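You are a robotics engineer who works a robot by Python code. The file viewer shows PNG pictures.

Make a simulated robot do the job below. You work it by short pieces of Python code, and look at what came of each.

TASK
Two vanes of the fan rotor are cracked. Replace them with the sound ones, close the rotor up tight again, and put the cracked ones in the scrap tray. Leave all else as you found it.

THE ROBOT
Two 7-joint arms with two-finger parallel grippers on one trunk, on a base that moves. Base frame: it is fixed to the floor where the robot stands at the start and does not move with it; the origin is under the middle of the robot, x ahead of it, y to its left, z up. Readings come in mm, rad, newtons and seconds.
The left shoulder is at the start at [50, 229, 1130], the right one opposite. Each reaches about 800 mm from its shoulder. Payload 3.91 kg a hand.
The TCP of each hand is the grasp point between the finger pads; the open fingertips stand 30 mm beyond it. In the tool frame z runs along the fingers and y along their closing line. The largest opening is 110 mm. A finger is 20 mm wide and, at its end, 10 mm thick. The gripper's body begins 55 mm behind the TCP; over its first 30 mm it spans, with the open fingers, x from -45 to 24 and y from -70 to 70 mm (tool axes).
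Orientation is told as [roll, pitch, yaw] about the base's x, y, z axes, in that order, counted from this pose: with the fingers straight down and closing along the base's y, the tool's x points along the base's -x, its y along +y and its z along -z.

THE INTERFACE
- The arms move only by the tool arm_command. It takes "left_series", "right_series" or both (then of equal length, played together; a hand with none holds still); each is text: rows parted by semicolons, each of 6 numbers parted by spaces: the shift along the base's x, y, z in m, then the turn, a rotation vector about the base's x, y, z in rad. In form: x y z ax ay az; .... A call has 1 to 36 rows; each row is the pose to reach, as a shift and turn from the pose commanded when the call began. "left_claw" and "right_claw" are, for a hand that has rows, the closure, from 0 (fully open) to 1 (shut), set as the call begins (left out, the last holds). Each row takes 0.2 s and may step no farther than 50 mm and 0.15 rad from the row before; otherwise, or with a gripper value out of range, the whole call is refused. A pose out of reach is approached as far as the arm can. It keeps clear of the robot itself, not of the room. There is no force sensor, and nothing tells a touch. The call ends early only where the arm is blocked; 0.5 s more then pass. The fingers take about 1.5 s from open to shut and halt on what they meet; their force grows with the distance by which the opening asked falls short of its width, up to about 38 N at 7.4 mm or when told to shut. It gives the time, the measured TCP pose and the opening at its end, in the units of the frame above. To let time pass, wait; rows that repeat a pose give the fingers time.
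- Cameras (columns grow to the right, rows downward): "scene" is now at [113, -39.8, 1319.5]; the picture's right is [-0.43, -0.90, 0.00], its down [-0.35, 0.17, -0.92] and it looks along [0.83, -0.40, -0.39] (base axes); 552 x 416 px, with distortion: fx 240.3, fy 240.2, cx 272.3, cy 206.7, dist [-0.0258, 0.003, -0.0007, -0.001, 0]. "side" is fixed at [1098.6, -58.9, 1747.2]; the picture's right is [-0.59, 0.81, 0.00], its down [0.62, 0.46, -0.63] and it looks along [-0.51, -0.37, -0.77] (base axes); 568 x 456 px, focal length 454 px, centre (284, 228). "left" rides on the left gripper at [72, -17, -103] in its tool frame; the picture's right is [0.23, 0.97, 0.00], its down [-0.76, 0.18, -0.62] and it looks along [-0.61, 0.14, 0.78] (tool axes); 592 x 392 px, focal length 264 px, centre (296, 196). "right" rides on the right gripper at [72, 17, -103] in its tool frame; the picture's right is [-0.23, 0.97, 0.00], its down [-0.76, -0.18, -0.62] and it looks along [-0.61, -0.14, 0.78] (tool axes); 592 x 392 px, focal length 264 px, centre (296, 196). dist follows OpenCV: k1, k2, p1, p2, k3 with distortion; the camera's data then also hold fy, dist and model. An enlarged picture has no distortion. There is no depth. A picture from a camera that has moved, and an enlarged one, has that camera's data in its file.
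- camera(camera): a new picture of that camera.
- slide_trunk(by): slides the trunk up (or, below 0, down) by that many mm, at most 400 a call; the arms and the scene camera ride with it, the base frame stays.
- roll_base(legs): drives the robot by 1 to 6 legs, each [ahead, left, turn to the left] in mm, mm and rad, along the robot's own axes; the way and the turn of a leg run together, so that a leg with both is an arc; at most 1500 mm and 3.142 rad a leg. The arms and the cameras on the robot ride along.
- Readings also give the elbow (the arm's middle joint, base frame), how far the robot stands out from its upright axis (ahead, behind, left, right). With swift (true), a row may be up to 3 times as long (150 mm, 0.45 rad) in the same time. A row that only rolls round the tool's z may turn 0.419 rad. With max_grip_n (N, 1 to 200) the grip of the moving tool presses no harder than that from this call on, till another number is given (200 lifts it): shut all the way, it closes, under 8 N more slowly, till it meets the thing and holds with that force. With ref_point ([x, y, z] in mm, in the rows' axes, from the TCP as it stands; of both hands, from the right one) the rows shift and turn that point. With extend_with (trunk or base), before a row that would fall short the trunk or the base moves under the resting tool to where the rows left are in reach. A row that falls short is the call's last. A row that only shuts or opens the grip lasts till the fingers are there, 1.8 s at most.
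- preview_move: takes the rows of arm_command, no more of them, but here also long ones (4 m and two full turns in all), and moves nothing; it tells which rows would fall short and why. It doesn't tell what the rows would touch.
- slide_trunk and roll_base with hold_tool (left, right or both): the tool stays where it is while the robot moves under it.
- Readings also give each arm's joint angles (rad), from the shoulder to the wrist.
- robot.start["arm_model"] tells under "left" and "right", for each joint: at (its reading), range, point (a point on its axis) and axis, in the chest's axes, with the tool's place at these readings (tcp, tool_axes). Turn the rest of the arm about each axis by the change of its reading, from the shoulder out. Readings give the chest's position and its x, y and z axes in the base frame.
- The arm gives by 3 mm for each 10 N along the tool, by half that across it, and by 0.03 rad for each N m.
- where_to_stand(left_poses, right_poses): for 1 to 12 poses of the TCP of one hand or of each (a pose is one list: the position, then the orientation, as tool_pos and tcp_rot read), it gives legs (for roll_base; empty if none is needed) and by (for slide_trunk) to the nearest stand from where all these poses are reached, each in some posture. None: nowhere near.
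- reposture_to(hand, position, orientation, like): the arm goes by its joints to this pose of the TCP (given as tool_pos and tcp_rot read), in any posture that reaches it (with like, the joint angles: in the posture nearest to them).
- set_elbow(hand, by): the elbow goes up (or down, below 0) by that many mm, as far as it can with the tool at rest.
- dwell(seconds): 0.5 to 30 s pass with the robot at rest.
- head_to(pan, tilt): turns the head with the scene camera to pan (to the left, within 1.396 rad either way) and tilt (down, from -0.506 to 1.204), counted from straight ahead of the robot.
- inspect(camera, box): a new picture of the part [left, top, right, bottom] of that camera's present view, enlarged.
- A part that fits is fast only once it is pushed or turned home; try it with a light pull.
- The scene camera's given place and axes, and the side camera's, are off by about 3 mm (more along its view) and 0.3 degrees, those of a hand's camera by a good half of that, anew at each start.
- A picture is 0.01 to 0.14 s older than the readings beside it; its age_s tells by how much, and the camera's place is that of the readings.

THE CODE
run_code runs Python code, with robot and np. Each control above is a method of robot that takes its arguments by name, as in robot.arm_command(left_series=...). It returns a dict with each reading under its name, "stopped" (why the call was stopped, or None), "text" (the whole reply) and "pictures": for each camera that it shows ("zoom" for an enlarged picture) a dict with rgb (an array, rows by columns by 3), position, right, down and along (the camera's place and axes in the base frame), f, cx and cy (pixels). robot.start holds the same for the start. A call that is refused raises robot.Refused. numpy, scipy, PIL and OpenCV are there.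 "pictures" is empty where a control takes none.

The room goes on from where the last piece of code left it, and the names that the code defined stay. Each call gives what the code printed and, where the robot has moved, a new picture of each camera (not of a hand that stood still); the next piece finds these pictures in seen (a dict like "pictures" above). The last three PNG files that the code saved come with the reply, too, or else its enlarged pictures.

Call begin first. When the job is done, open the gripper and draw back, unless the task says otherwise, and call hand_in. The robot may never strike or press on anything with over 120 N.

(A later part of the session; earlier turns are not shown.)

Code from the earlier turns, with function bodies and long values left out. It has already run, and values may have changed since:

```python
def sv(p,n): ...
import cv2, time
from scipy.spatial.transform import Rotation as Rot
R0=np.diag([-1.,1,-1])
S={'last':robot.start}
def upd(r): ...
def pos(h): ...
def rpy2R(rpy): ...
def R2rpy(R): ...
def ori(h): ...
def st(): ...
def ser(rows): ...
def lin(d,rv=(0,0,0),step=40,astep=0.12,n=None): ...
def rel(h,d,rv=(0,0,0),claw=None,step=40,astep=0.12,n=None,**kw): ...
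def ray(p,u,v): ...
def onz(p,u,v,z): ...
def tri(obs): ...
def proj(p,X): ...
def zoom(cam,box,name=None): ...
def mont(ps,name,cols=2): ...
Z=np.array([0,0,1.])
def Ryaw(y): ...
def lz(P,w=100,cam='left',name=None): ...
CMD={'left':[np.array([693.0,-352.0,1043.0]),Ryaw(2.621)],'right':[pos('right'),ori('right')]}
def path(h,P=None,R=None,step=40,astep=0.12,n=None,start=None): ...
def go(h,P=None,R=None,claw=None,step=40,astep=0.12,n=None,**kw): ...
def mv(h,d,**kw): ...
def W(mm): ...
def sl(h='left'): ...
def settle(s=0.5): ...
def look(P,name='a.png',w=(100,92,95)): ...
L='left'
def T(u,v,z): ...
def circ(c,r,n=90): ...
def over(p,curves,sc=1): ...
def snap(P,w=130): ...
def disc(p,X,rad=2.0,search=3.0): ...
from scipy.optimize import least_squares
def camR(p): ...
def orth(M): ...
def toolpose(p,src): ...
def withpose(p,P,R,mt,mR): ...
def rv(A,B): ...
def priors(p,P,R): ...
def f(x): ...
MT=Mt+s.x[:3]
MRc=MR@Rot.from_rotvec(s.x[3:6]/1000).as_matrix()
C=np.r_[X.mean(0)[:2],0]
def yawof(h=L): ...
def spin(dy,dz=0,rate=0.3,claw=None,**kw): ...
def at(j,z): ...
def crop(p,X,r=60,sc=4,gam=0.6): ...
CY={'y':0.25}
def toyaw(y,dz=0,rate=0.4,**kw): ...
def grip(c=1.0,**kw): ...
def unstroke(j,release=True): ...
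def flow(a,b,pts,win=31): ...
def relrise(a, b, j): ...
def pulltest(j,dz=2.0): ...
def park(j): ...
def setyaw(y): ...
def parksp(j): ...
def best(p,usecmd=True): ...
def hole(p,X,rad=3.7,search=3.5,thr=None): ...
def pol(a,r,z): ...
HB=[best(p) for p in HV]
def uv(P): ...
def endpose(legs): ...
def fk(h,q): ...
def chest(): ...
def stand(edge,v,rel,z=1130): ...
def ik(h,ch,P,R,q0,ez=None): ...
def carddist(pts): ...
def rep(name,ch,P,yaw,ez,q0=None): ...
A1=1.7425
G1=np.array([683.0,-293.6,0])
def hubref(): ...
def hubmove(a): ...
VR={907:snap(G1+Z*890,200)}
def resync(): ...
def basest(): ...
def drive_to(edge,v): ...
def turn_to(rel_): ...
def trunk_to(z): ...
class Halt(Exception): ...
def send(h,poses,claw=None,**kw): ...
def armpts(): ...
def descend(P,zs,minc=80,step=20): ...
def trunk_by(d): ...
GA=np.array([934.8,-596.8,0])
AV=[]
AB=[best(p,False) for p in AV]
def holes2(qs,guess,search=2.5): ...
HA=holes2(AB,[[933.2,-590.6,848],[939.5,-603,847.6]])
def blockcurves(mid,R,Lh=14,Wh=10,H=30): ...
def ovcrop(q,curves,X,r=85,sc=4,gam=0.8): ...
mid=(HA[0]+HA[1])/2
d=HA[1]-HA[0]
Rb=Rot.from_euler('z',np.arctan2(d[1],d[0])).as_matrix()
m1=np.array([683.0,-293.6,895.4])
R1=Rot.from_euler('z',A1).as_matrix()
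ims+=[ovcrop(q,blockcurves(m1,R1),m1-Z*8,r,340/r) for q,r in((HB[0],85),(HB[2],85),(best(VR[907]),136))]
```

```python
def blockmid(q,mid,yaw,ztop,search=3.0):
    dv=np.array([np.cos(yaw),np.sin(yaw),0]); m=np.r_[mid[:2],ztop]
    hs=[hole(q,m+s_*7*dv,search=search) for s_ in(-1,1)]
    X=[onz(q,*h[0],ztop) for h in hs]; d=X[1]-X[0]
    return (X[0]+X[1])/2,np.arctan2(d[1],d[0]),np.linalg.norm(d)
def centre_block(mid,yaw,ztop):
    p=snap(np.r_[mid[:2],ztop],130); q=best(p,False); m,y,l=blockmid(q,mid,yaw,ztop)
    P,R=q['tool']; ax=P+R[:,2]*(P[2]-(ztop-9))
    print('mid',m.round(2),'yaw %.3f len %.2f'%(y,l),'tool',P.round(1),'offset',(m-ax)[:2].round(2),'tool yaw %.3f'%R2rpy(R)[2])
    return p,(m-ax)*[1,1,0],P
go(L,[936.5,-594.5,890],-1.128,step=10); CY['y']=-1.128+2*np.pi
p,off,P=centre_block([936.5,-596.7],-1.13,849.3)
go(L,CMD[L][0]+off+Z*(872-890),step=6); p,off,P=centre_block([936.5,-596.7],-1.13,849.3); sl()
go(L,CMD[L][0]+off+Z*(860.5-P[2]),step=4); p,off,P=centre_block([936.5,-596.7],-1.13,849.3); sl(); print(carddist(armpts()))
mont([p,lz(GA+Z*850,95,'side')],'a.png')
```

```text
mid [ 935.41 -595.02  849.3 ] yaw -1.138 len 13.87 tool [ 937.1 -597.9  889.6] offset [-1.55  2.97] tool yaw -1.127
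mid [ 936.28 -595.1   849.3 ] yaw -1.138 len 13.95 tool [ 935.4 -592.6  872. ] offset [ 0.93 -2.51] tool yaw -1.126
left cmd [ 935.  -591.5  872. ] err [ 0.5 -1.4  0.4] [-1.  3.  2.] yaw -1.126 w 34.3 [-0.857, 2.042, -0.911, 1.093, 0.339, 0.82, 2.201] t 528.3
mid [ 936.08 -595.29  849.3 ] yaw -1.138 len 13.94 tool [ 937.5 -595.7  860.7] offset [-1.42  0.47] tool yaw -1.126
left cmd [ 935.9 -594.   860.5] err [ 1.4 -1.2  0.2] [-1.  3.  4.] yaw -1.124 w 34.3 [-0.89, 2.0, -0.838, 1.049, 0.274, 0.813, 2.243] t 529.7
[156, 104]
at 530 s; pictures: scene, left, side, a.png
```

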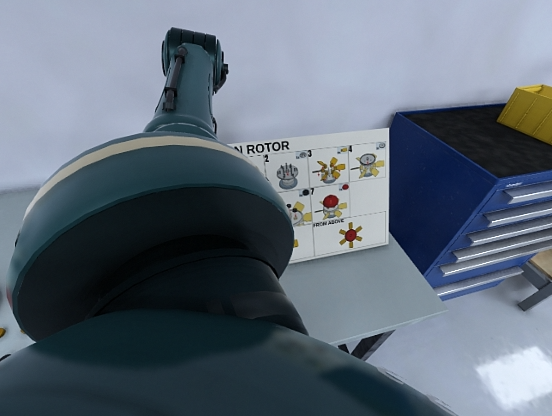

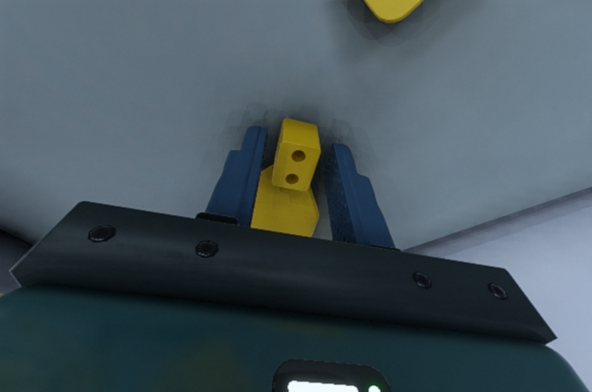

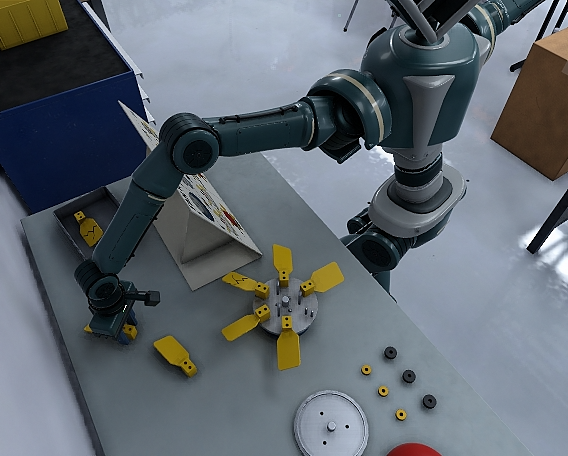

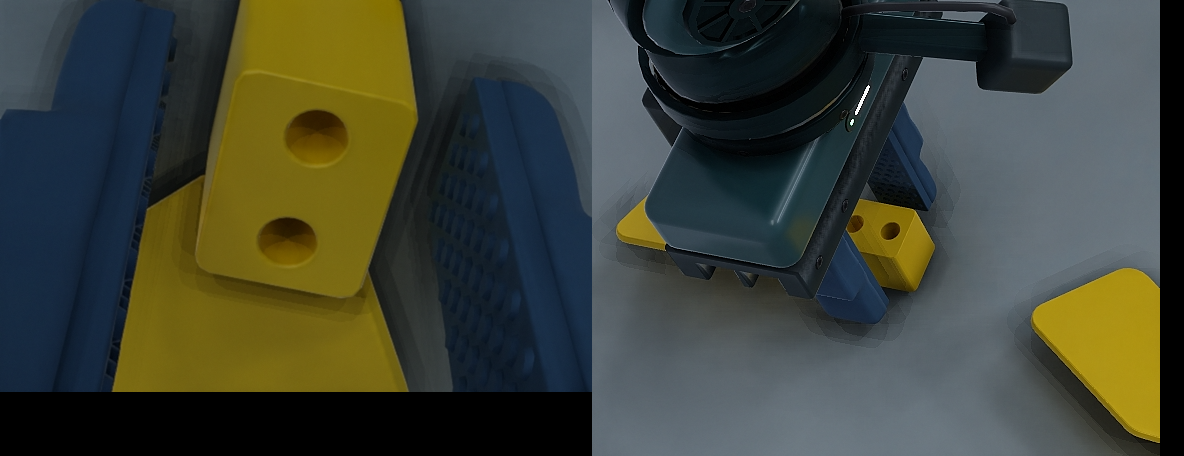

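```python
go(L,CMD[L][0]+off*0.6,-1.137); CY['y']=-1.137+2*np.pi
grip(1.0); settle(); sl()
descend(CMD[L][0],[875,920,1000],step=12)
def toolcam(p): return withpose(p,np.zeros(3),R0,MT,MRc)   # tool at the origin, yaw 0
def inhand(p):
    q=toolcam(p); hs=[hole(q,[s_*7,0,-10.6],search=3) for s_ in(-1,1)]
    best_=None
    for zt in np.arange(-14,-7,0.05):
        X=[onz(q,*h[0],zt) for h in hs]; e=abs(np.linalg.norm(X[1]-X[0])-14)
        if best_ is None or e<best_[0]: best_=(e,zt)
    X=[onz(q,*h[0],-10.6) for h in hs]; d=X[1]-X[0]
    print('holes',np.round(X,2).tolist(),'yaw %.3f'%np.arctan2(d[1],d[0]),'z by size %.1f'%best_[1]); return (X[0]+X[1])/2
ih=snap(pos(L)-Z*25,200)
inhand(VR[950]); inhand(VR[907]); inhand(ih)
mont([ovcrop(toolcam(p),blockcurves(np.array([0,0,-10.6]),np.eye(3),13.5,9.5,29.5),[0,0,-20],130,3) for p in(VR[950],ih)],'a.png')
```

```text
left cmd [ 935.  -593.8  860.5] err [ 3.3 -1.5  0.7] [-1.  3.  1.] yaw -1.136 w 19.6 [-0.885, 2.002, -0.84, 1.056, 0.272, 0.81, 2.236] t 531.6
875 elbow 1258.0 [169, 113] | 920 elbow 1290.9 [201, 139] | 1000 elbow 1331.1 [240, 187] | 
left cmd [ 935.  -593.8 1000. ] err [ 1.4 -2.2  0.4] [-1.  3.  1.] yaw -1.136 w 19.6 [-0.567, 2.262, -1.211, 1.166, 0.328, 1.025, 2.197] t 535.4
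holes [[-8.8, 0.21, -10.6], [4.53, 1.7, -10.6]] yaw 0.111 z by size -14.0
holes [[-8.6, 0.21, -10.6], [4.91, 1.49, -10.6]] yaw 0.095 z by size -14.0
holes [[-7.49, -0.42, -10.6], [5.64, -2.38, -10.6]] yaw -0.148 z by size -14.0
at 536 s; pictures: scene, left, side, a.png
```

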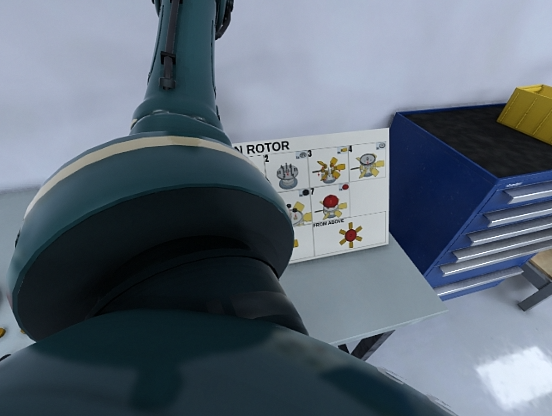

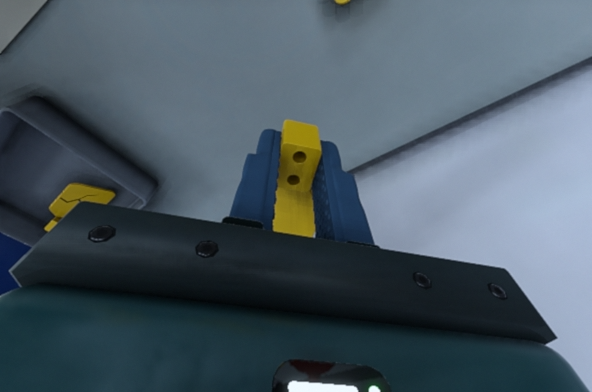

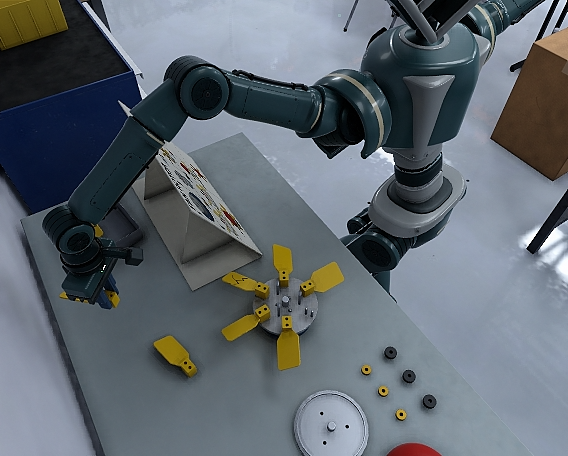

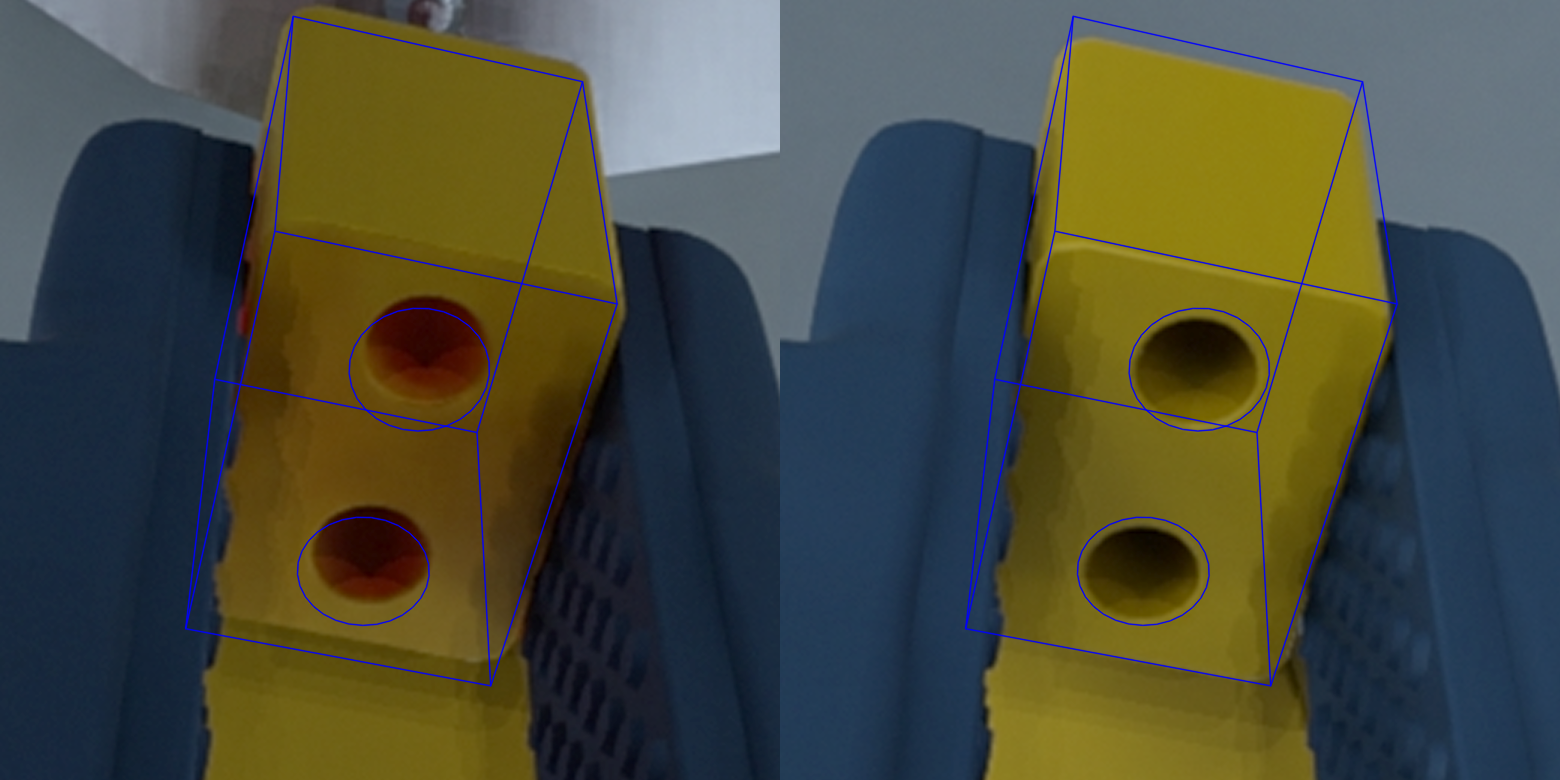

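```python
IHA=ih
go(L,T(290,-60,1060),step=25); go(L,T(180,40,1060),step=25); sl()
toyaw(1.0,rate=0.25); sl(); print(S['last']['left_elbow'])
upd(robot.set_elbow(hand='left',by=-200)); sl(); print(S['last']['left_elbow'],carddist(armpts()))
drive_to(258,-100)
turn_to(0); sl()
upd(robot.head_to(pan=0.0,tilt=0.72))
```

```text
left cmd [ 875.  -380.2 1060. ] err [-1.8 -0.3  1.3] [-3.  2.  1.] yaw -1.136 w 19.6 [-0.079, 2.522, -1.836, 1.672, 0.295, 0.908, 1.731] t 538.9
left cmd [ 875.  -380.2 1060. ] err [-0.8 -2.5  0.7] [-5. -5.  2.] yaw 1.002 w 19.6 [0.136, 2.564, -1.78, 1.676, -0.021, 0.871, -2.171] t 542.6
[631.8, -390.1, 1426.4]
left cmd [ 875.  -380.2 1060. ] err [-0.6 -2.2  0.6] [-5. -5.  1.] yaw 1.001 w 19.6 [-1.1, 2.279, -1.88, 1.672, 1.283, 1.484, -3.009] t 545.0
[666.3, -596.3, 1267.9] [187, 177]
edge 258 v -99 rel -1.326 chest z 1179 hands [138.  86.] 1060.0 [-899. -428.] 1230.0 [295.0, 295.0, 717.0, 556.0]
edge 255 v -99 rel -0.003 chest z 1179 hands [-516.  557.] 1060.4 [-275. -574.] 1230.8 [295.0, 295.0, 717.0, 556.0]
left cmd [ 419.5  357.4 1060.4] err [0. 0. 0.] [ 3. -6.  0.] yaw 2.316 w 19.6 [-1.096, 2.279, -1.88, 1.67, 1.281, 1.482, -3.009] t 551.0
at 553 s; pictures: scene, right, left, side
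```

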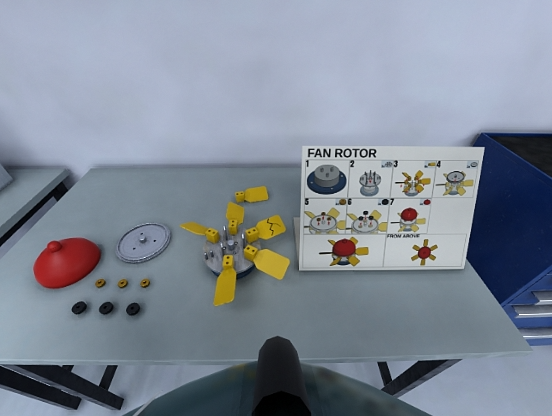

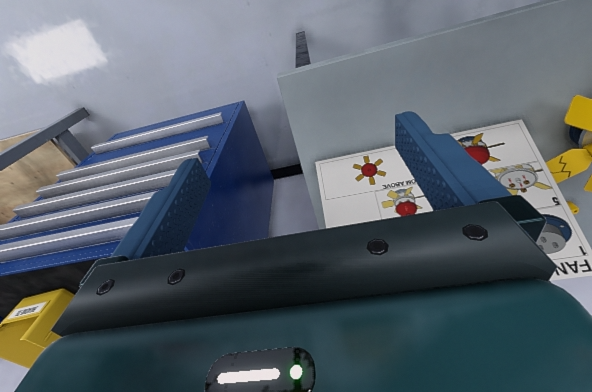

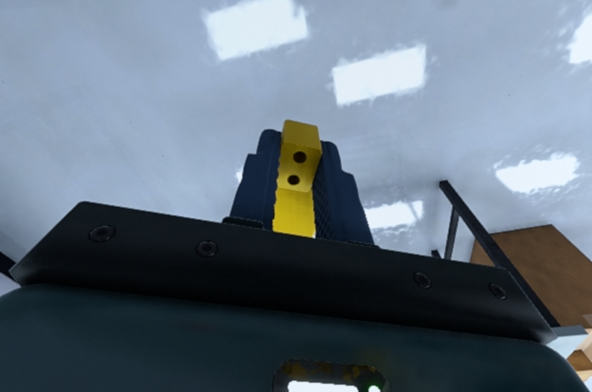

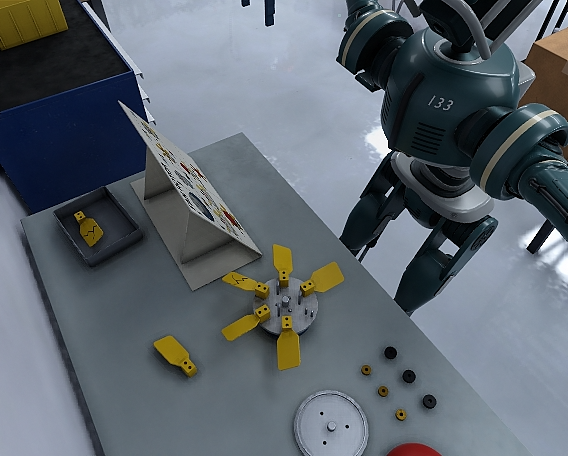

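```python
cp,cR=chest(); Pt=T(-330,480,1060)
q,e,pts=ik(L,(cp,cR),Pt,Ryaw(1.742),np.array([1.5,1.6,-1.4,1.8,-1.6,1.7,-0.8]),1200); print(q.round(2),e,uv(pts[3]),pts[3][2])
r=upd(robot.reposture_to(hand='left',position=[float(x) for x in Pt],orientation=[0,0,1.742],like=[float(x) for x in q])); print(r['text'][:300])
resync(); sl(); basest()
ih2=snap(pos(L)-Z*25,200)
mont([ovcrop(toolcam(p),blockcurves(np.array([0,0,-10.6]),np.eye(3),13.5,9.5,29.5),[0,0,-20],130,3) for p in(IHA,ih2)],'a.png')
```

```text
[ 1.48  2.22 -1.3   1.95 -1.44  1.73 -1.27] 9.830732648911578e-06 [-612.03810049  388.90420457] 1199.991741664377
Traceback (most recent call last):
  File "code59", line 4, in <module>
    r=upd(robot.reposture_to(hand='left',position=[float(x) for x in Pt],orientation=[0,0,1.742],like=[float(x) for x in q])); print(r['text'][:300])
          ~~~~~~~~~~~~~~~~~~^^^^^^^^^^^^^^^^^^^^^^^^^^^^^^^^^^^^^^^^^^^^^^^^^^^^^^^^^^^^^^^^^^^^^^^^^^^^^^^^^^^^^^^^^^^^^^^^
Refused: it found no way there; nothing moved
at 553 s; pictures: scene, side
```

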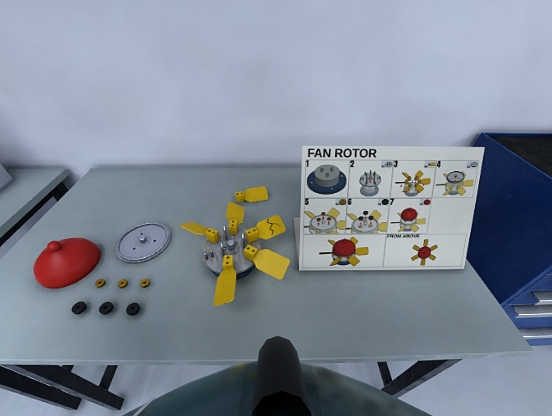

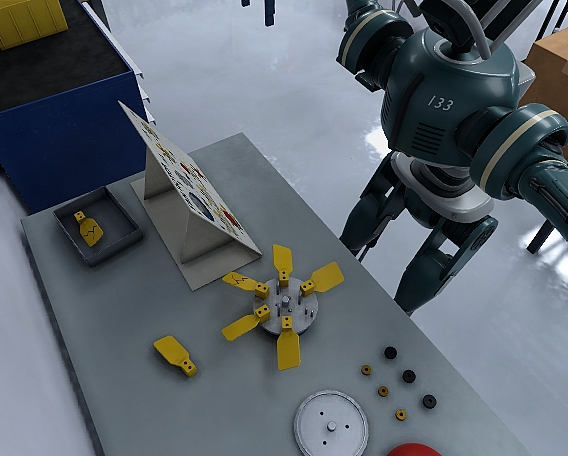

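```python
def elb(): e=S['last']['left_elbow']; print('  elbow',uv(e).round(),e[2])
CY['y']=yawof(); toyaw(CY['y']+0.7,rate=0.2); sl(); elb()
upd(robot.set_elbow(hand='left',by=200)); sl(); elb()
go(L,T(-400,540,1060),step=25); sl(); elb()
go(L,T(-280,500,1060),step=25); sl(); elb()
```

```text
left cmd [ 419.5  357.4 1060.4] err [-0.3 -0.5  0.2] [ 6. -3. -3.] yaw 3.013 w 19.6 [-0.848, 2.337, -1.901, 1.674, 1.11, 1.312, -2.246] t 554.0
  elbow [-293.  366.] 1317.7
left cmd [ 419.5  357.4 1060.4] err [-0.5 -0.4 -0.2] [ 6. -3. -3.] yaw 3.013 w 19.6 [-0.044, 2.531, -1.822, 1.674, 0.246, 0.89, -1.679] t 555.6
  elbow [-437.  322.] 1422.7
!! time_s: 557.2
left_tool_pos: [509.9, 303.3, 1060.6]
left_tcp_rot: [-0.006, 0.003, 3.015]
left_grip_width: 19.6
left_joint angles: [-1.148, 2.562, -1.74, 1.766, 1.246, 1.435, -2.098]
left_elbow: [609.6, 21.8, 1285.2]
left hand out of reach, approached as far as the arm can: row 5 (row 5: joint 1, 2 at its end (1 is at the shoulder); short by 9.0 mm and 0.0 rad)
right_tool_pos: [224.9, -782.8, 1230.8]
right_tcp_rot: [-0.001, -0.001, -0.382]
right_grip_width: 110.0
right_joint angles: [0.815, 2.15, -0.33, 1.918, 2.164, -1.923, 0.126]
right_elbow: [-37.7, -694.6, 1305.1]
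left joints allow a turn a
Traceback (most recent call last):
  File "code60", line 5, in <module>
    go(L,T(-400,540,1060),step=25); sl(); elb()
    ~~^^^^^^^^^^^^^^^^^^^^^^^^^^^^
  File "code11", line 25, in go
    for i in range(0,len(ps),36): r=send(h,ps[i:i+36],claw,**kw)
                                    ~~~~^^^^^^^^^^^^^^^^^^^^^^^^
  File "code46", line 13, in send
    print('!!',r['text'][:600]); CMD[h]=[pos(h),ori(h)]; raise Halt()
                                                         ^^^^^^^^^^^^
Halt
at 557 s; pictures: scene, left, side
```

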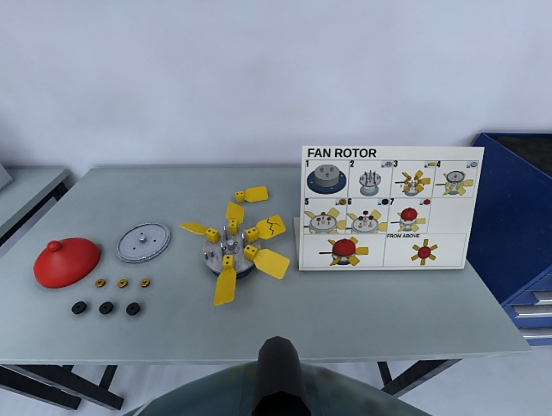

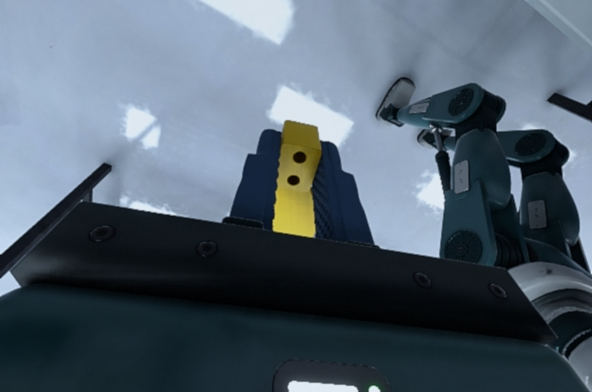

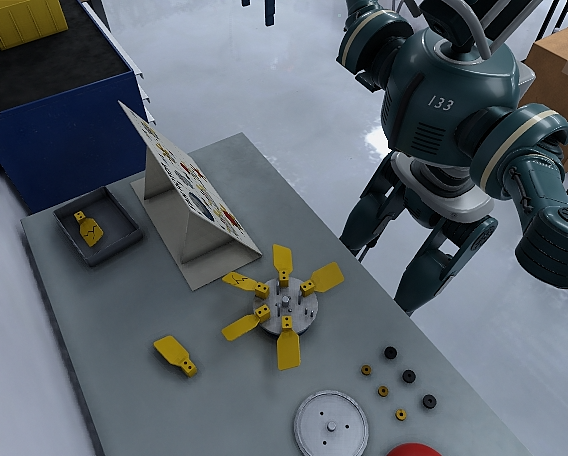

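```python
resync()
go(L,T(-470,600,1060),step=25); go(L,T(-470,690,1040),step=25); sl(); elb()
upd(robot.set_elbow(hand='left',by=200)); sl(); elb()
cp,cR=chest(); Pt=T(-330,660,1050)
q,e,pts=ik(L,(cp,cR),Pt,Ryaw(2.6),np.array([1.3,1.6,-1.4,1.0,-1.6,1.7,-0.8]),1200); print(q.round(2),e,uv(pts[3]),pts[3][2])
try:
    r=upd(robot.reposture_to(hand='left',position=[float(x) for x in Pt],orientation=[0,0,2.6],like=[float(x) for x in q]))
except robot.Refused as ex: print(ex)
resync(); sl(); elb()
```

```text
left cmd [ 510.8  463.9 1040. ] err [ 1.4  1.5 -1. ] [ 6. -3.  0.] yaw 3.015 w 19.6 [-0.817, 2.037, -1.799, 0.927, 1.038, 1.407, -1.77] t 560.2
  elbow [-351.  415.] 1266.8
left cmd [ 510.8  463.9 1040. ] err [ 1.9  1.6 -0.6] [ 6. -3.  0.] yaw 3.015 w 19.6 [0.009, 2.115, -1.688, 0.925, 0.101, 1.189, -1.412] t 561.9
  elbow [-441.  405.] 1325.1
[ 1.37  1.9  -1.26  1.06 -1.57  1.7  -0.98] 3.503680431386993e-06 [-518.50042009  429.3054547 ] 1199.9983423759784
left cmd [ 629.8  383.5 1049.5] err [0. 0. 0.] [-3. -4.  0.] yaw 2.594 w 19.6 [1.269, 1.911, -1.229, 1.07, -1.508, 1.663, -0.984] t 565.5
  elbow [-520.  428.] 1208.1
at 566 s; pictures: scene, left, side
```

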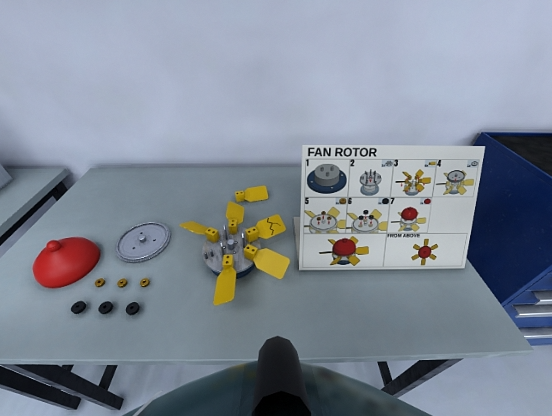

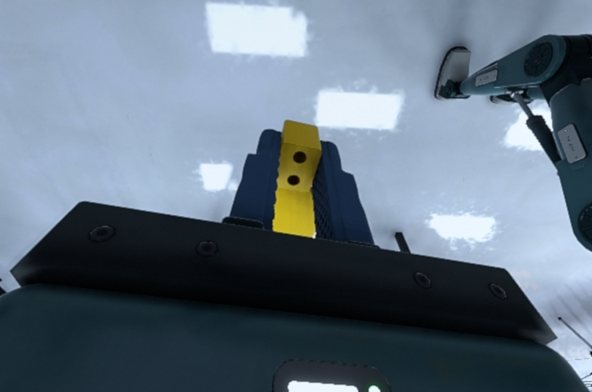

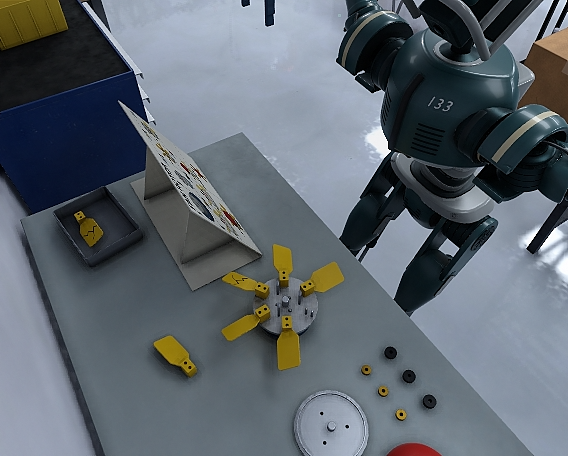

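```python
trunk_to(1145)
go(L,T(-150,450,1030),2.2,step=35); go(L,T(-30,150,1010),A1,step=35); CY['y']=A1
go(L,G1+Z*1000,step=25); sl(); elb()
def tri3(ob):
    A_=np.zeros((3,3));b_=np.zeros(3)
    for q,u,v in ob:
        o,d=ray(q,u,v);M=np.eye(3)-np.outer(d,d);A_+=M;b_+=M@o
    return np.linalg.solve(A_,b_)
HOL={}
for k in range(6):
    for i,r_ in enumerate((50.8,64.8)):
        X=pol(0.693+k*np.pi/3,r_,895.4); ob=[(q,*hole(q,X,search=2)[0]) for q in HB if hole(q,X,search=2)]
        x=np.mean([onz(q,u,v,895.4) for q,u,v in ob],0); HOL[k,i]=x
print({k:(v-C).round(1)[:2].tolist() for k,v in HOL.items()})
def locate(p,keys,show=True):
    q=best(p,False); P0,Rr=q['tool']; ob=[]
    for k in keys:
        h=hole(q,HOL[k],search=2.5)
        if h and 2.9<h[1]<4.8: ob.append((k,h[0]))
    def f(x):
        qq=withpose(p,P0+x[:3],Rot.from_rotvec(x[3:]/1000).as_matrix()@Rr,MT,MRc); r=[]
        for k,u in ob:
            z=(HOL[k]-qq['position'])@qq['along']; r+=list((proj(qq,HOL[k])-u)*z/qq['f']/0.15)
        return np.r_[r,x[:3]/0.9,x[3:]/1.5]
    s_=least_squares(f,np.zeros(6),loss='soft_l1'); P=P0+s_.x[:3]; R=Rot.from_rotvec(s_.x[3:]/1000).as_matrix()@Rr
    if show: print('n',len(ob),'res',(s_.fun[:-6]*0.15).round(2),'tool',P.round(2),'-cmd',(P-p['cmd'][0]).round(2),'rot',rv(R,p['cmd'][1]).round())
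    qq=withpose(p,P,R,MT,MRc); qq['tool']=(P,R); return qq
NB1=[(0,0),(0,1),(2,0),(2,1)]
def wide():
    settle(); p=zoom('left',[160,0,460,199]); p['cmd']=(CMD[L][0].copy(),CMD[L][1].copy()); p['meas']=(pos(L),ori(L)); return p
xh=np.array([np.cos(A1),np.sin(A1),0])
go(L,G1+xh*18+Z*960,step=10); w0=wide(); q0_=locate(w0,NB1)
sv(w0,'a.png')
```

```text
edge 255 v -99 rel -0.003 chest z 1151 hands [-330.  659.] 1018.7 [-275. -574.] 1198.1 [295.0, 295.0, 819.0, 556.0]
left cmd [ 683.  -293.6 1000. ] err [ 0.3  2.5 -1.7] [-1.  2.  9.] yaw 1.752 w 19.6 [1.511, 0.665, -1.351, 1.751, -1.583, 1.759, 0.072] t 573.3
  elbow [-184.  301.] 1133.1
{(0, 0): [38.9, 32.6], (0, 1): [49.7, 41.4], (1, 0): [-8.7, 50.4], (1, 1): [-11.1, 64.1], (2, 0): [-47.9, 17.9], (2, 1): [-61.0, 22.7], (3, 0): [-39.4, -32.3], (3, 1): [-50.1, -41.3], (4, 0): [8.4, -49.8], (4, 1): [10.7, -63.4], (5, 0): [47.4, -17.3], (5, 1): [60.5, -22.2]}
n 4 res [-0.02  0.06 -0.02 -0.   -0.03  0.03  0.07 -0.06] tool [ 679.11 -275.39  958.99] -cmd [-0.81  0.47 -1.01] rot [-1.  2.  8.]
at 575 s; pictures: scene, right, left, side, a.png
```

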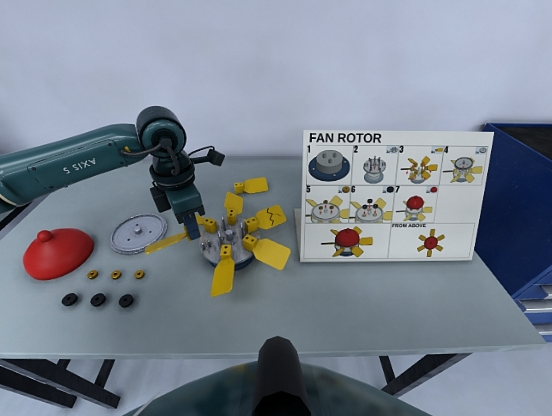

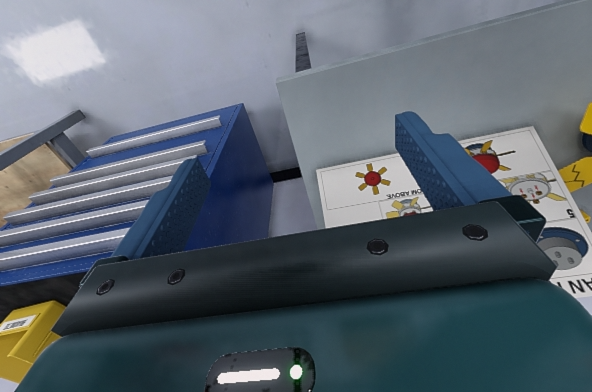

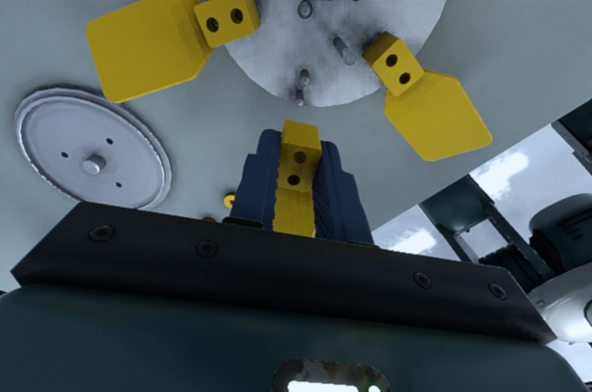

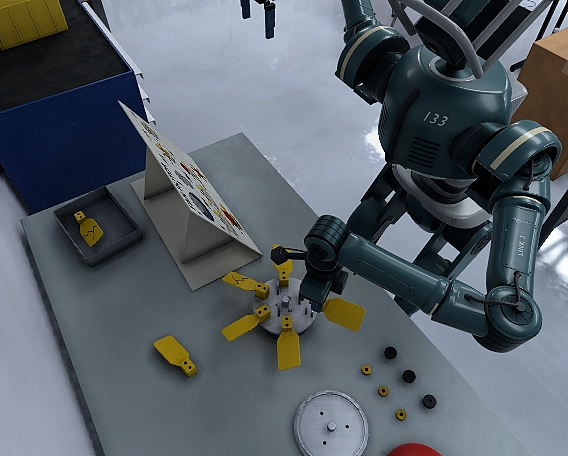

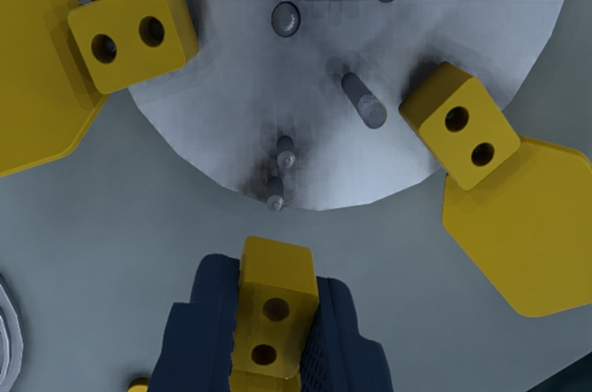

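```python
for z in(885,887,889): print(z,[(onz(q0_,u,v,z)-C).round(1)[:2].tolist() for u,v in((286,160),(275.5,204))])
def servo(Pdes,yaw,keys,tol=0.45,n=4,gain=0.8):
    for i in range(n):
        p=wide(); q=locate(p,keys); P,R=q['tool']; e=np.array(Pdes)-P; ey=(yaw-R2rpy(R)[2]+np.pi)%(2*np.pi)-np.pi
        print('   e',e.round(2),'eyaw %.3f'%ey)
        if np.linalg.norm(e[:2])<tol and abs(ey)<0.006: break
        go(L,CMD[L][0]+e*gain,Rot.from_rotvec([0,0,ey*gain]).as_matrix()@CMD[L][1])
    return q
PD=G1-0.4*xh
go(L,PD+Z*960+[0.8,-0.5,0],A1-0.007); go(L,PD+Z*936+[0.8,-0.5,0],step=6)
q=servo(PD+Z*935,A1,NB1)
o=look(G1+Z*890,None,w=(200,92,95)); mont(o,'a.png',3)
```

```text
885 [[-8.6, 50.2], [-11.3, 64.6]]
887 [[-8.3, 49.8], [-11.0, 63.9]]
889 [[-8.1, 49.3], [-10.7, 63.3]]
n 4 res [-0.03  0.04  0.01  0.03 -0.06 -0.01  0.08 -0.04] tool [ 684.2  -293.26  935.56] -cmd [ 0.33  1.24 -0.44] rot [-2.  2.  6.]
   e [-1.13 -0.74 -0.56] eyaw 0.001
n 4 res [-0.04  0.03  0.    0.03 -0.05 -0.04  0.09 -0.02] tool [ 683.87 -294.12  935.4 ] -cmd [ 0.91  0.96 -0.15] rot [-2.  2.  6.]
   e [-0.81  0.13 -0.4 ] eyaw 0.001
n 4 res [-0.04  0.02  0.    0.06 -0.05 -0.01  0.08 -0.04] tool [ 682.52 -294.75  935.27] -cmd [0.2  0.23 0.03] rot [-1.  2.  5.]
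   e [ 0.54  0.76 -0.27] eyaw 0.001
n 4 res [-0.03  0.03  0.03  0.04 -0.06 -0.02  0.07 -0.03] tool [ 682.87 -293.79  935.21] -cmd [0.12 0.59 0.19] rot [-2.  1.  5.]
   e [ 0.2  -0.2  -0.21] eyaw 0.001
at 580 s; pictures: scene, left, side, a.png
```

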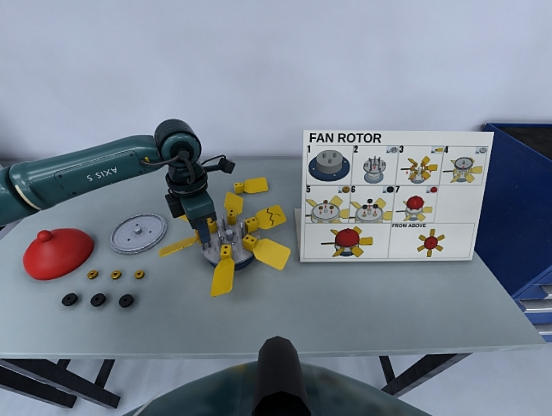

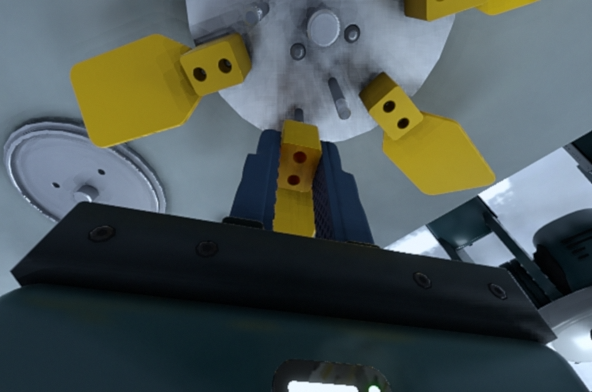

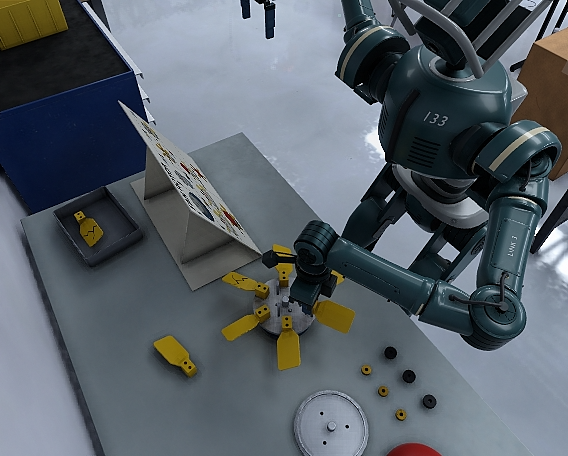

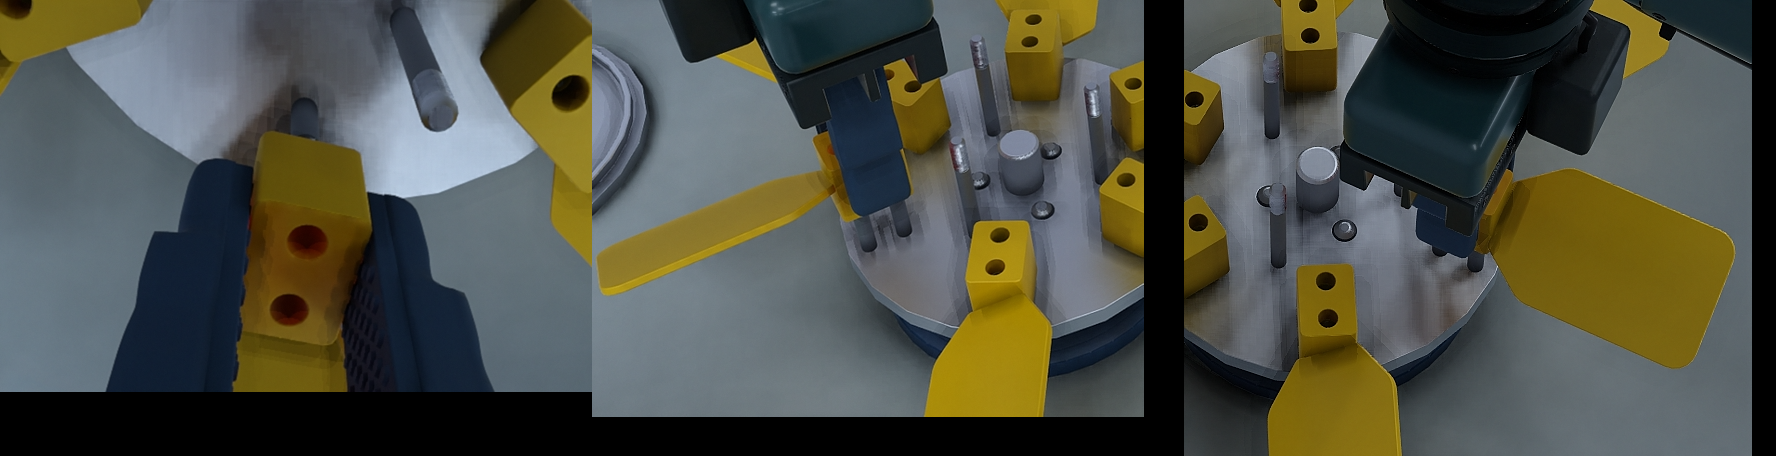

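```python
def insert(zs,keys,lim=2.2):
    for z in zs:
        go(L,np.r_[CMD[L][0][:2],z],step=1.5); p=wide(); q=locate(p,keys); dz=q['tool'][0][2]-z
        if dz>lim: print('held up at',z,dz); return False
    return True
h0=hubref()
ok=insert([929,926,923,919,914,910,907,905],NB1); print(ok,hubmove(h0))
o=look(G1+Z*890,None,w=(200,92,95)); mont(o,'a.png',3)
```

```text
n 4 res [-0.03  0.03  0.    0.03 -0.04 -0.01  0.09 -0.02] tool [ 683.16 -293.87  929.42] -cmd [0.4  0.5  0.42] rot [-1.  1.  4.]
n 4 res [-0.01  0.06 -0.    0.04 -0.07 -0.06  0.09 -0.03] tool [ 683.21 -294.22  927.17] -cmd [0.45 0.16 1.17] rot [-2.  1.  4.]
n 4 res [-0.05  0.07 -0.    0.07 -0.04 -0.09  0.13 -0.05] tool [ 683.33 -294.28  924.12] -cmd [0.58 0.1  1.12] rot [-2.  1. 11.]
n 4 res [-0.08  0.07  0.02  0.07 -0.03 -0.08  0.12 -0.05] tool [ 683.36 -294.39  919.18] -cmd [ 0.6  -0.01  0.18] rot [-1.  0. 11.]
n 4 res [-0.04  0.07  0.02  0.08 -0.05 -0.07  0.11 -0.09] tool [ 683.2  -294.28  914.75] -cmd [0.44 0.1  0.75] rot [-5. -0. 11.]
n 4 res [-0.03  0.06  0.    0.09 -0.07 -0.06  0.12 -0.09] tool [ 683.34 -294.4   909.49] -cmd [ 0.58 -0.02 -0.51] rot [-1.  2. 11.]
n 4 res [-0.05  0.07  0.01  0.07 -0.05 -0.05  0.15 -0.09] tool [ 683.4  -294.31  907.57] -cmd [0.65 0.06 0.57] rot [-4.  1. 10.]
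n 4 res [-0.02  0.06 -0.02  0.09 -0.02 -0.06  0.1  -0.08] tool [ 683.38 -294.43  906.59] -cmd [ 0.62 -0.05  1.59] rot [-1.  1. 12.]
True [[0.4000000059604645, 0.699999988079071], [0.800000011920929, -0.0], [1.7000000476837158, -0.0]]
at 591 s; pictures: scene, left, side, a.png
```

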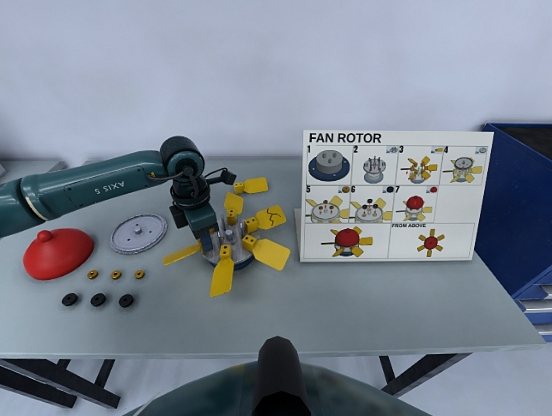

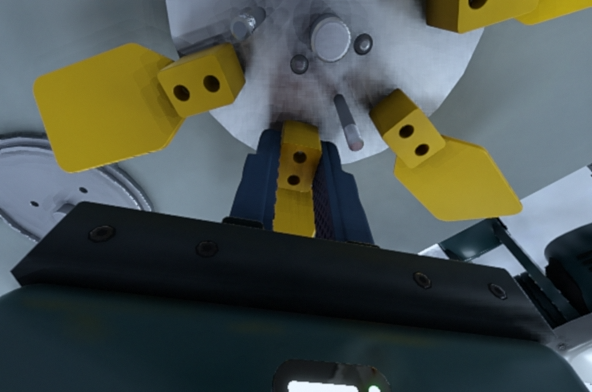

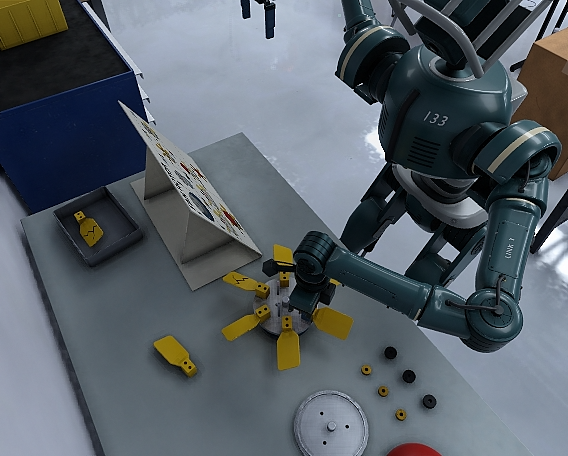

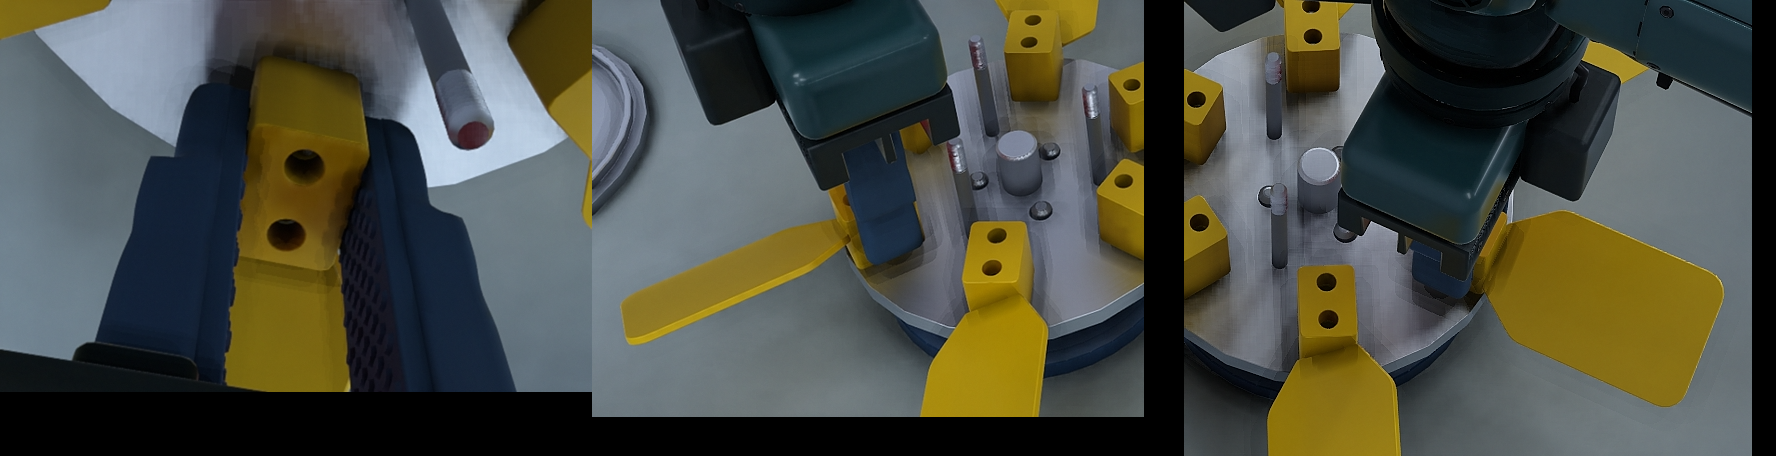

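```python
mv(L,[0,0,-1.5]); p=wide(); locate(p,NB1); mv(L,[0,0,2.5]); grip(W(33)); settle()
go(L,np.r_[CMD[L][0][:2],945],step=6); p=wide(); q=locate(p,NB1); print(blockmid(q,G1,A1,895.4))
go(L,np.r_[CMD[L][0][:2],1000],step=20)
A4=-1.402; G4=(HOL[4,0]+HOL[4,1])/2*[1,1,0]; print(G4,np.arctan2(*(HOL[4,1]-HOL[4,0])[1::-1]))
qn=np.array(S['last']['left_joint angles']); qn[6]=-2.7
for v,rel_ in((-100,0),(0,-0.35),(-30,-0.45),(30,-0.45)):
    rep(str((v,rel_)),stand(255,v,rel_,1145),G4+Z*907,A4,1100,qn)
mont([p,lz(T(0,0,890),120,'scene')],'a.png')
```

```text
n 4 res [-0.03  0.07  0.    0.09 -0.04 -0.07  0.1  -0.08] tool [ 683.23 -294.38  906.55] -cmd [ 0.47 -0.01  3.05] rot [-3. -1. 12.]
n 4 res [-0.07  0.05  0.01  0.09 -0.01 -0.06  0.1  -0.06] tool [ 682.5  -294.41  944.43] -cmd [-0.25 -0.03 -0.57] rot [-1. -1. 11.]
(array([ 683.04305806, -293.72696738,  895.4       ]), np.float64(1.7525747557922402), np.float64(13.918253268118928))
[ 702.48989136 -407.54053873    0.        ] -1.3990676643982598
(-100, 0) err 0.0 [ 1.42  0.29 -1.49  1.32 -1.72  1.57 -3.14] elbow [-141.  198.] 1100.0 card [432, 146]
(0, -0.35) err 0.0 [ 1.4   0.54 -1.48  1.53 -1.72  1.57 -2.83] elbow [-61. 238.] 1100.0 card [438, 146]
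(-30, -0.45) err 0.0 [ 1.37  0.79 -1.44  1.71 -1.72  1.57 -2.8 ] elbow [-51. 240.] 1100.0 card [437, 146]
(30, -0.45) err 0.0 [ 1.39  0.6  -1.47  1.56 -1.72  1.57 -2.76] elbow [-40. 243.] 1100.0 card [437, 146]
at 597 s; pictures: scene, left, side, a.png
```

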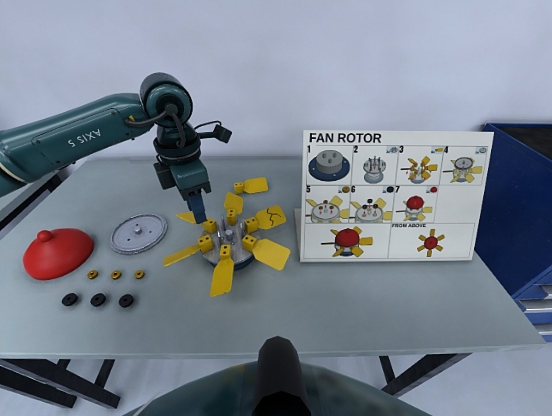

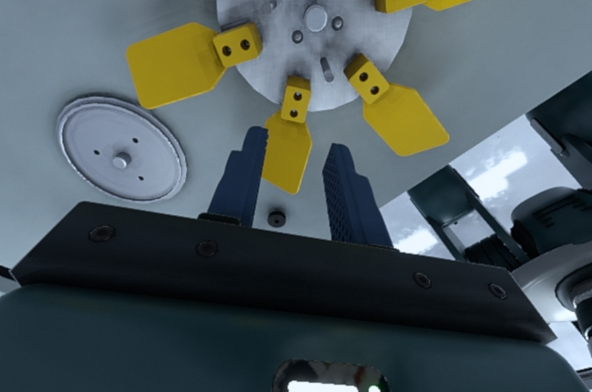

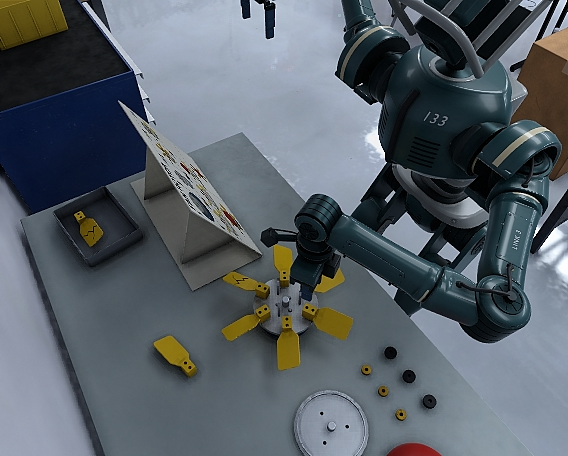

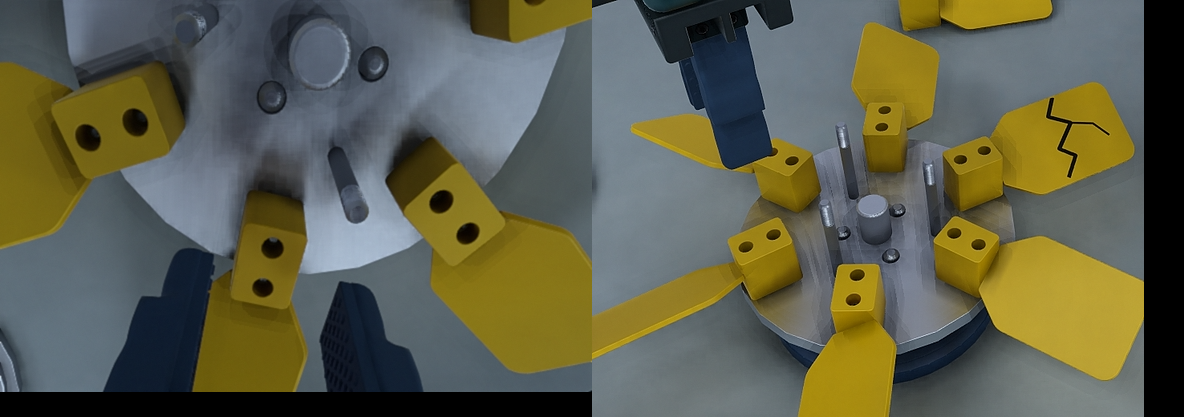

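```python
go(L,T(-30,170,1020)); drive_to(255,10); turn_to(-0.45); upd(robot.head_to(pan=0.3,tilt=0.72)); sl()
go(L,T(10,30,1000),step=25); CY['y']=yawof(); toyaw(A4,rate=0.25); sl(); elb()
go(L,G4+Z*1000,step=20); go(L,G4+Z*945,step=12); sl()
NB4=[(3,0),(3,1),(5,0),(5,1)]
q=servo(G4+Z*935,A4,NB4,tol=0.7,n=3); print(blockmid(q,G4,A4,895.4))
mv(L,[0,0,-28],step=5); p=wide(); q=locate(p,NB4); sl()
o=look(G4+Z*890,None,w=(200,92,95)); mont(o,'a.png',3)
```

```text
edge 254 v 16 rel -0.009 chest z 1144 hands [-29. 282.] 1020.2 [-275. -462.] 1197.4 [541.0, 295.0, 538.0, 556.0]
edge 255 v 10 rel -0.444 chest z 1144 hands [43. 59.] 1019.1 [-498. -510.] 1198.3 [541.0, 295.0, 538.0, 556.0]
left cmd [ 754.6 -311.7 1019.1] err [0. 0. 0.] [-3. -3.  0.] yaw 1.301 w 33.2 [1.511, 0.946, -1.281, 1.758, -1.562, 1.813, -0.209] t 603.8
left cmd [ 713.3 -326.7 1000. ] err [-0.9 -0.4 -0.4] [-3.  5.  2.] yaw -1.4 w 33.2 [1.482, 0.895, -1.293, 1.848, -1.564, 1.784, -2.772] t 607.4
  elbow [-62. 316.] 1129.3
left cmd [ 702.5 -407.5  945. ] err [-1.3  0.2  0. ] [-2.  5.  2.] yaw -1.4 w 33.2 [1.417, 0.648, -1.367, 1.609, -1.686, 1.684, -2.775] t 610.2
n 4 res [-0.01  0.02 -0.03  0.21  0.   -0.08  0.05 -0.05] tool [ 703.08 -408.44  946.12] -cmd [ 0.59 -0.89  1.12] rot [-2.  5.  9.]
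   e [ -0.59   0.89 -11.12] eyaw -0.009
n 4 res [-0.    0.02 -0.02  0.2  -0.02 -0.11  0.07 -0.04] tool [ 701.87 -406.43  939.18] -cmd [-0.15  0.4   3.07] rot [-4.  3.  8.]
   e [ 0.62 -1.12 -4.18] eyaw -0.001
n 4 res [-0.01  0.02 -0.01  0.24 -0.04 -0.09  0.07 -0.05] tool [ 702.19 -407.89  935.25] -cmd [-0.32 -0.17  2.49] rot [-4.  4.  9.]
   e [ 0.3   0.35 -0.25] eyaw -0.000
(array([ 702.50930647, -407.8293741 ,  895.4       ]), np.float64(-1.402574559743026), np.float64(13.627110111367884))
n 4 res [-0.01  0.02 -0.02  0.25 -0.02 -0.1   0.07 -0.04] tool [ 702.37 -409.06  904.63] -cmd [-0.14 -1.34 -0.13] rot [-3.  4.  8.]
left cmd [ 702.5 -407.7  904.8] err [-2.  -0.8 -0.3] [-5.  4.  0.] yaw -1.41 w 33.2 [1.349, 0.644, -1.4, 1.599, -1.742, 1.609, -2.791] t 615.0
at 615 s; pictures: scene, right, left, side, a.png
```

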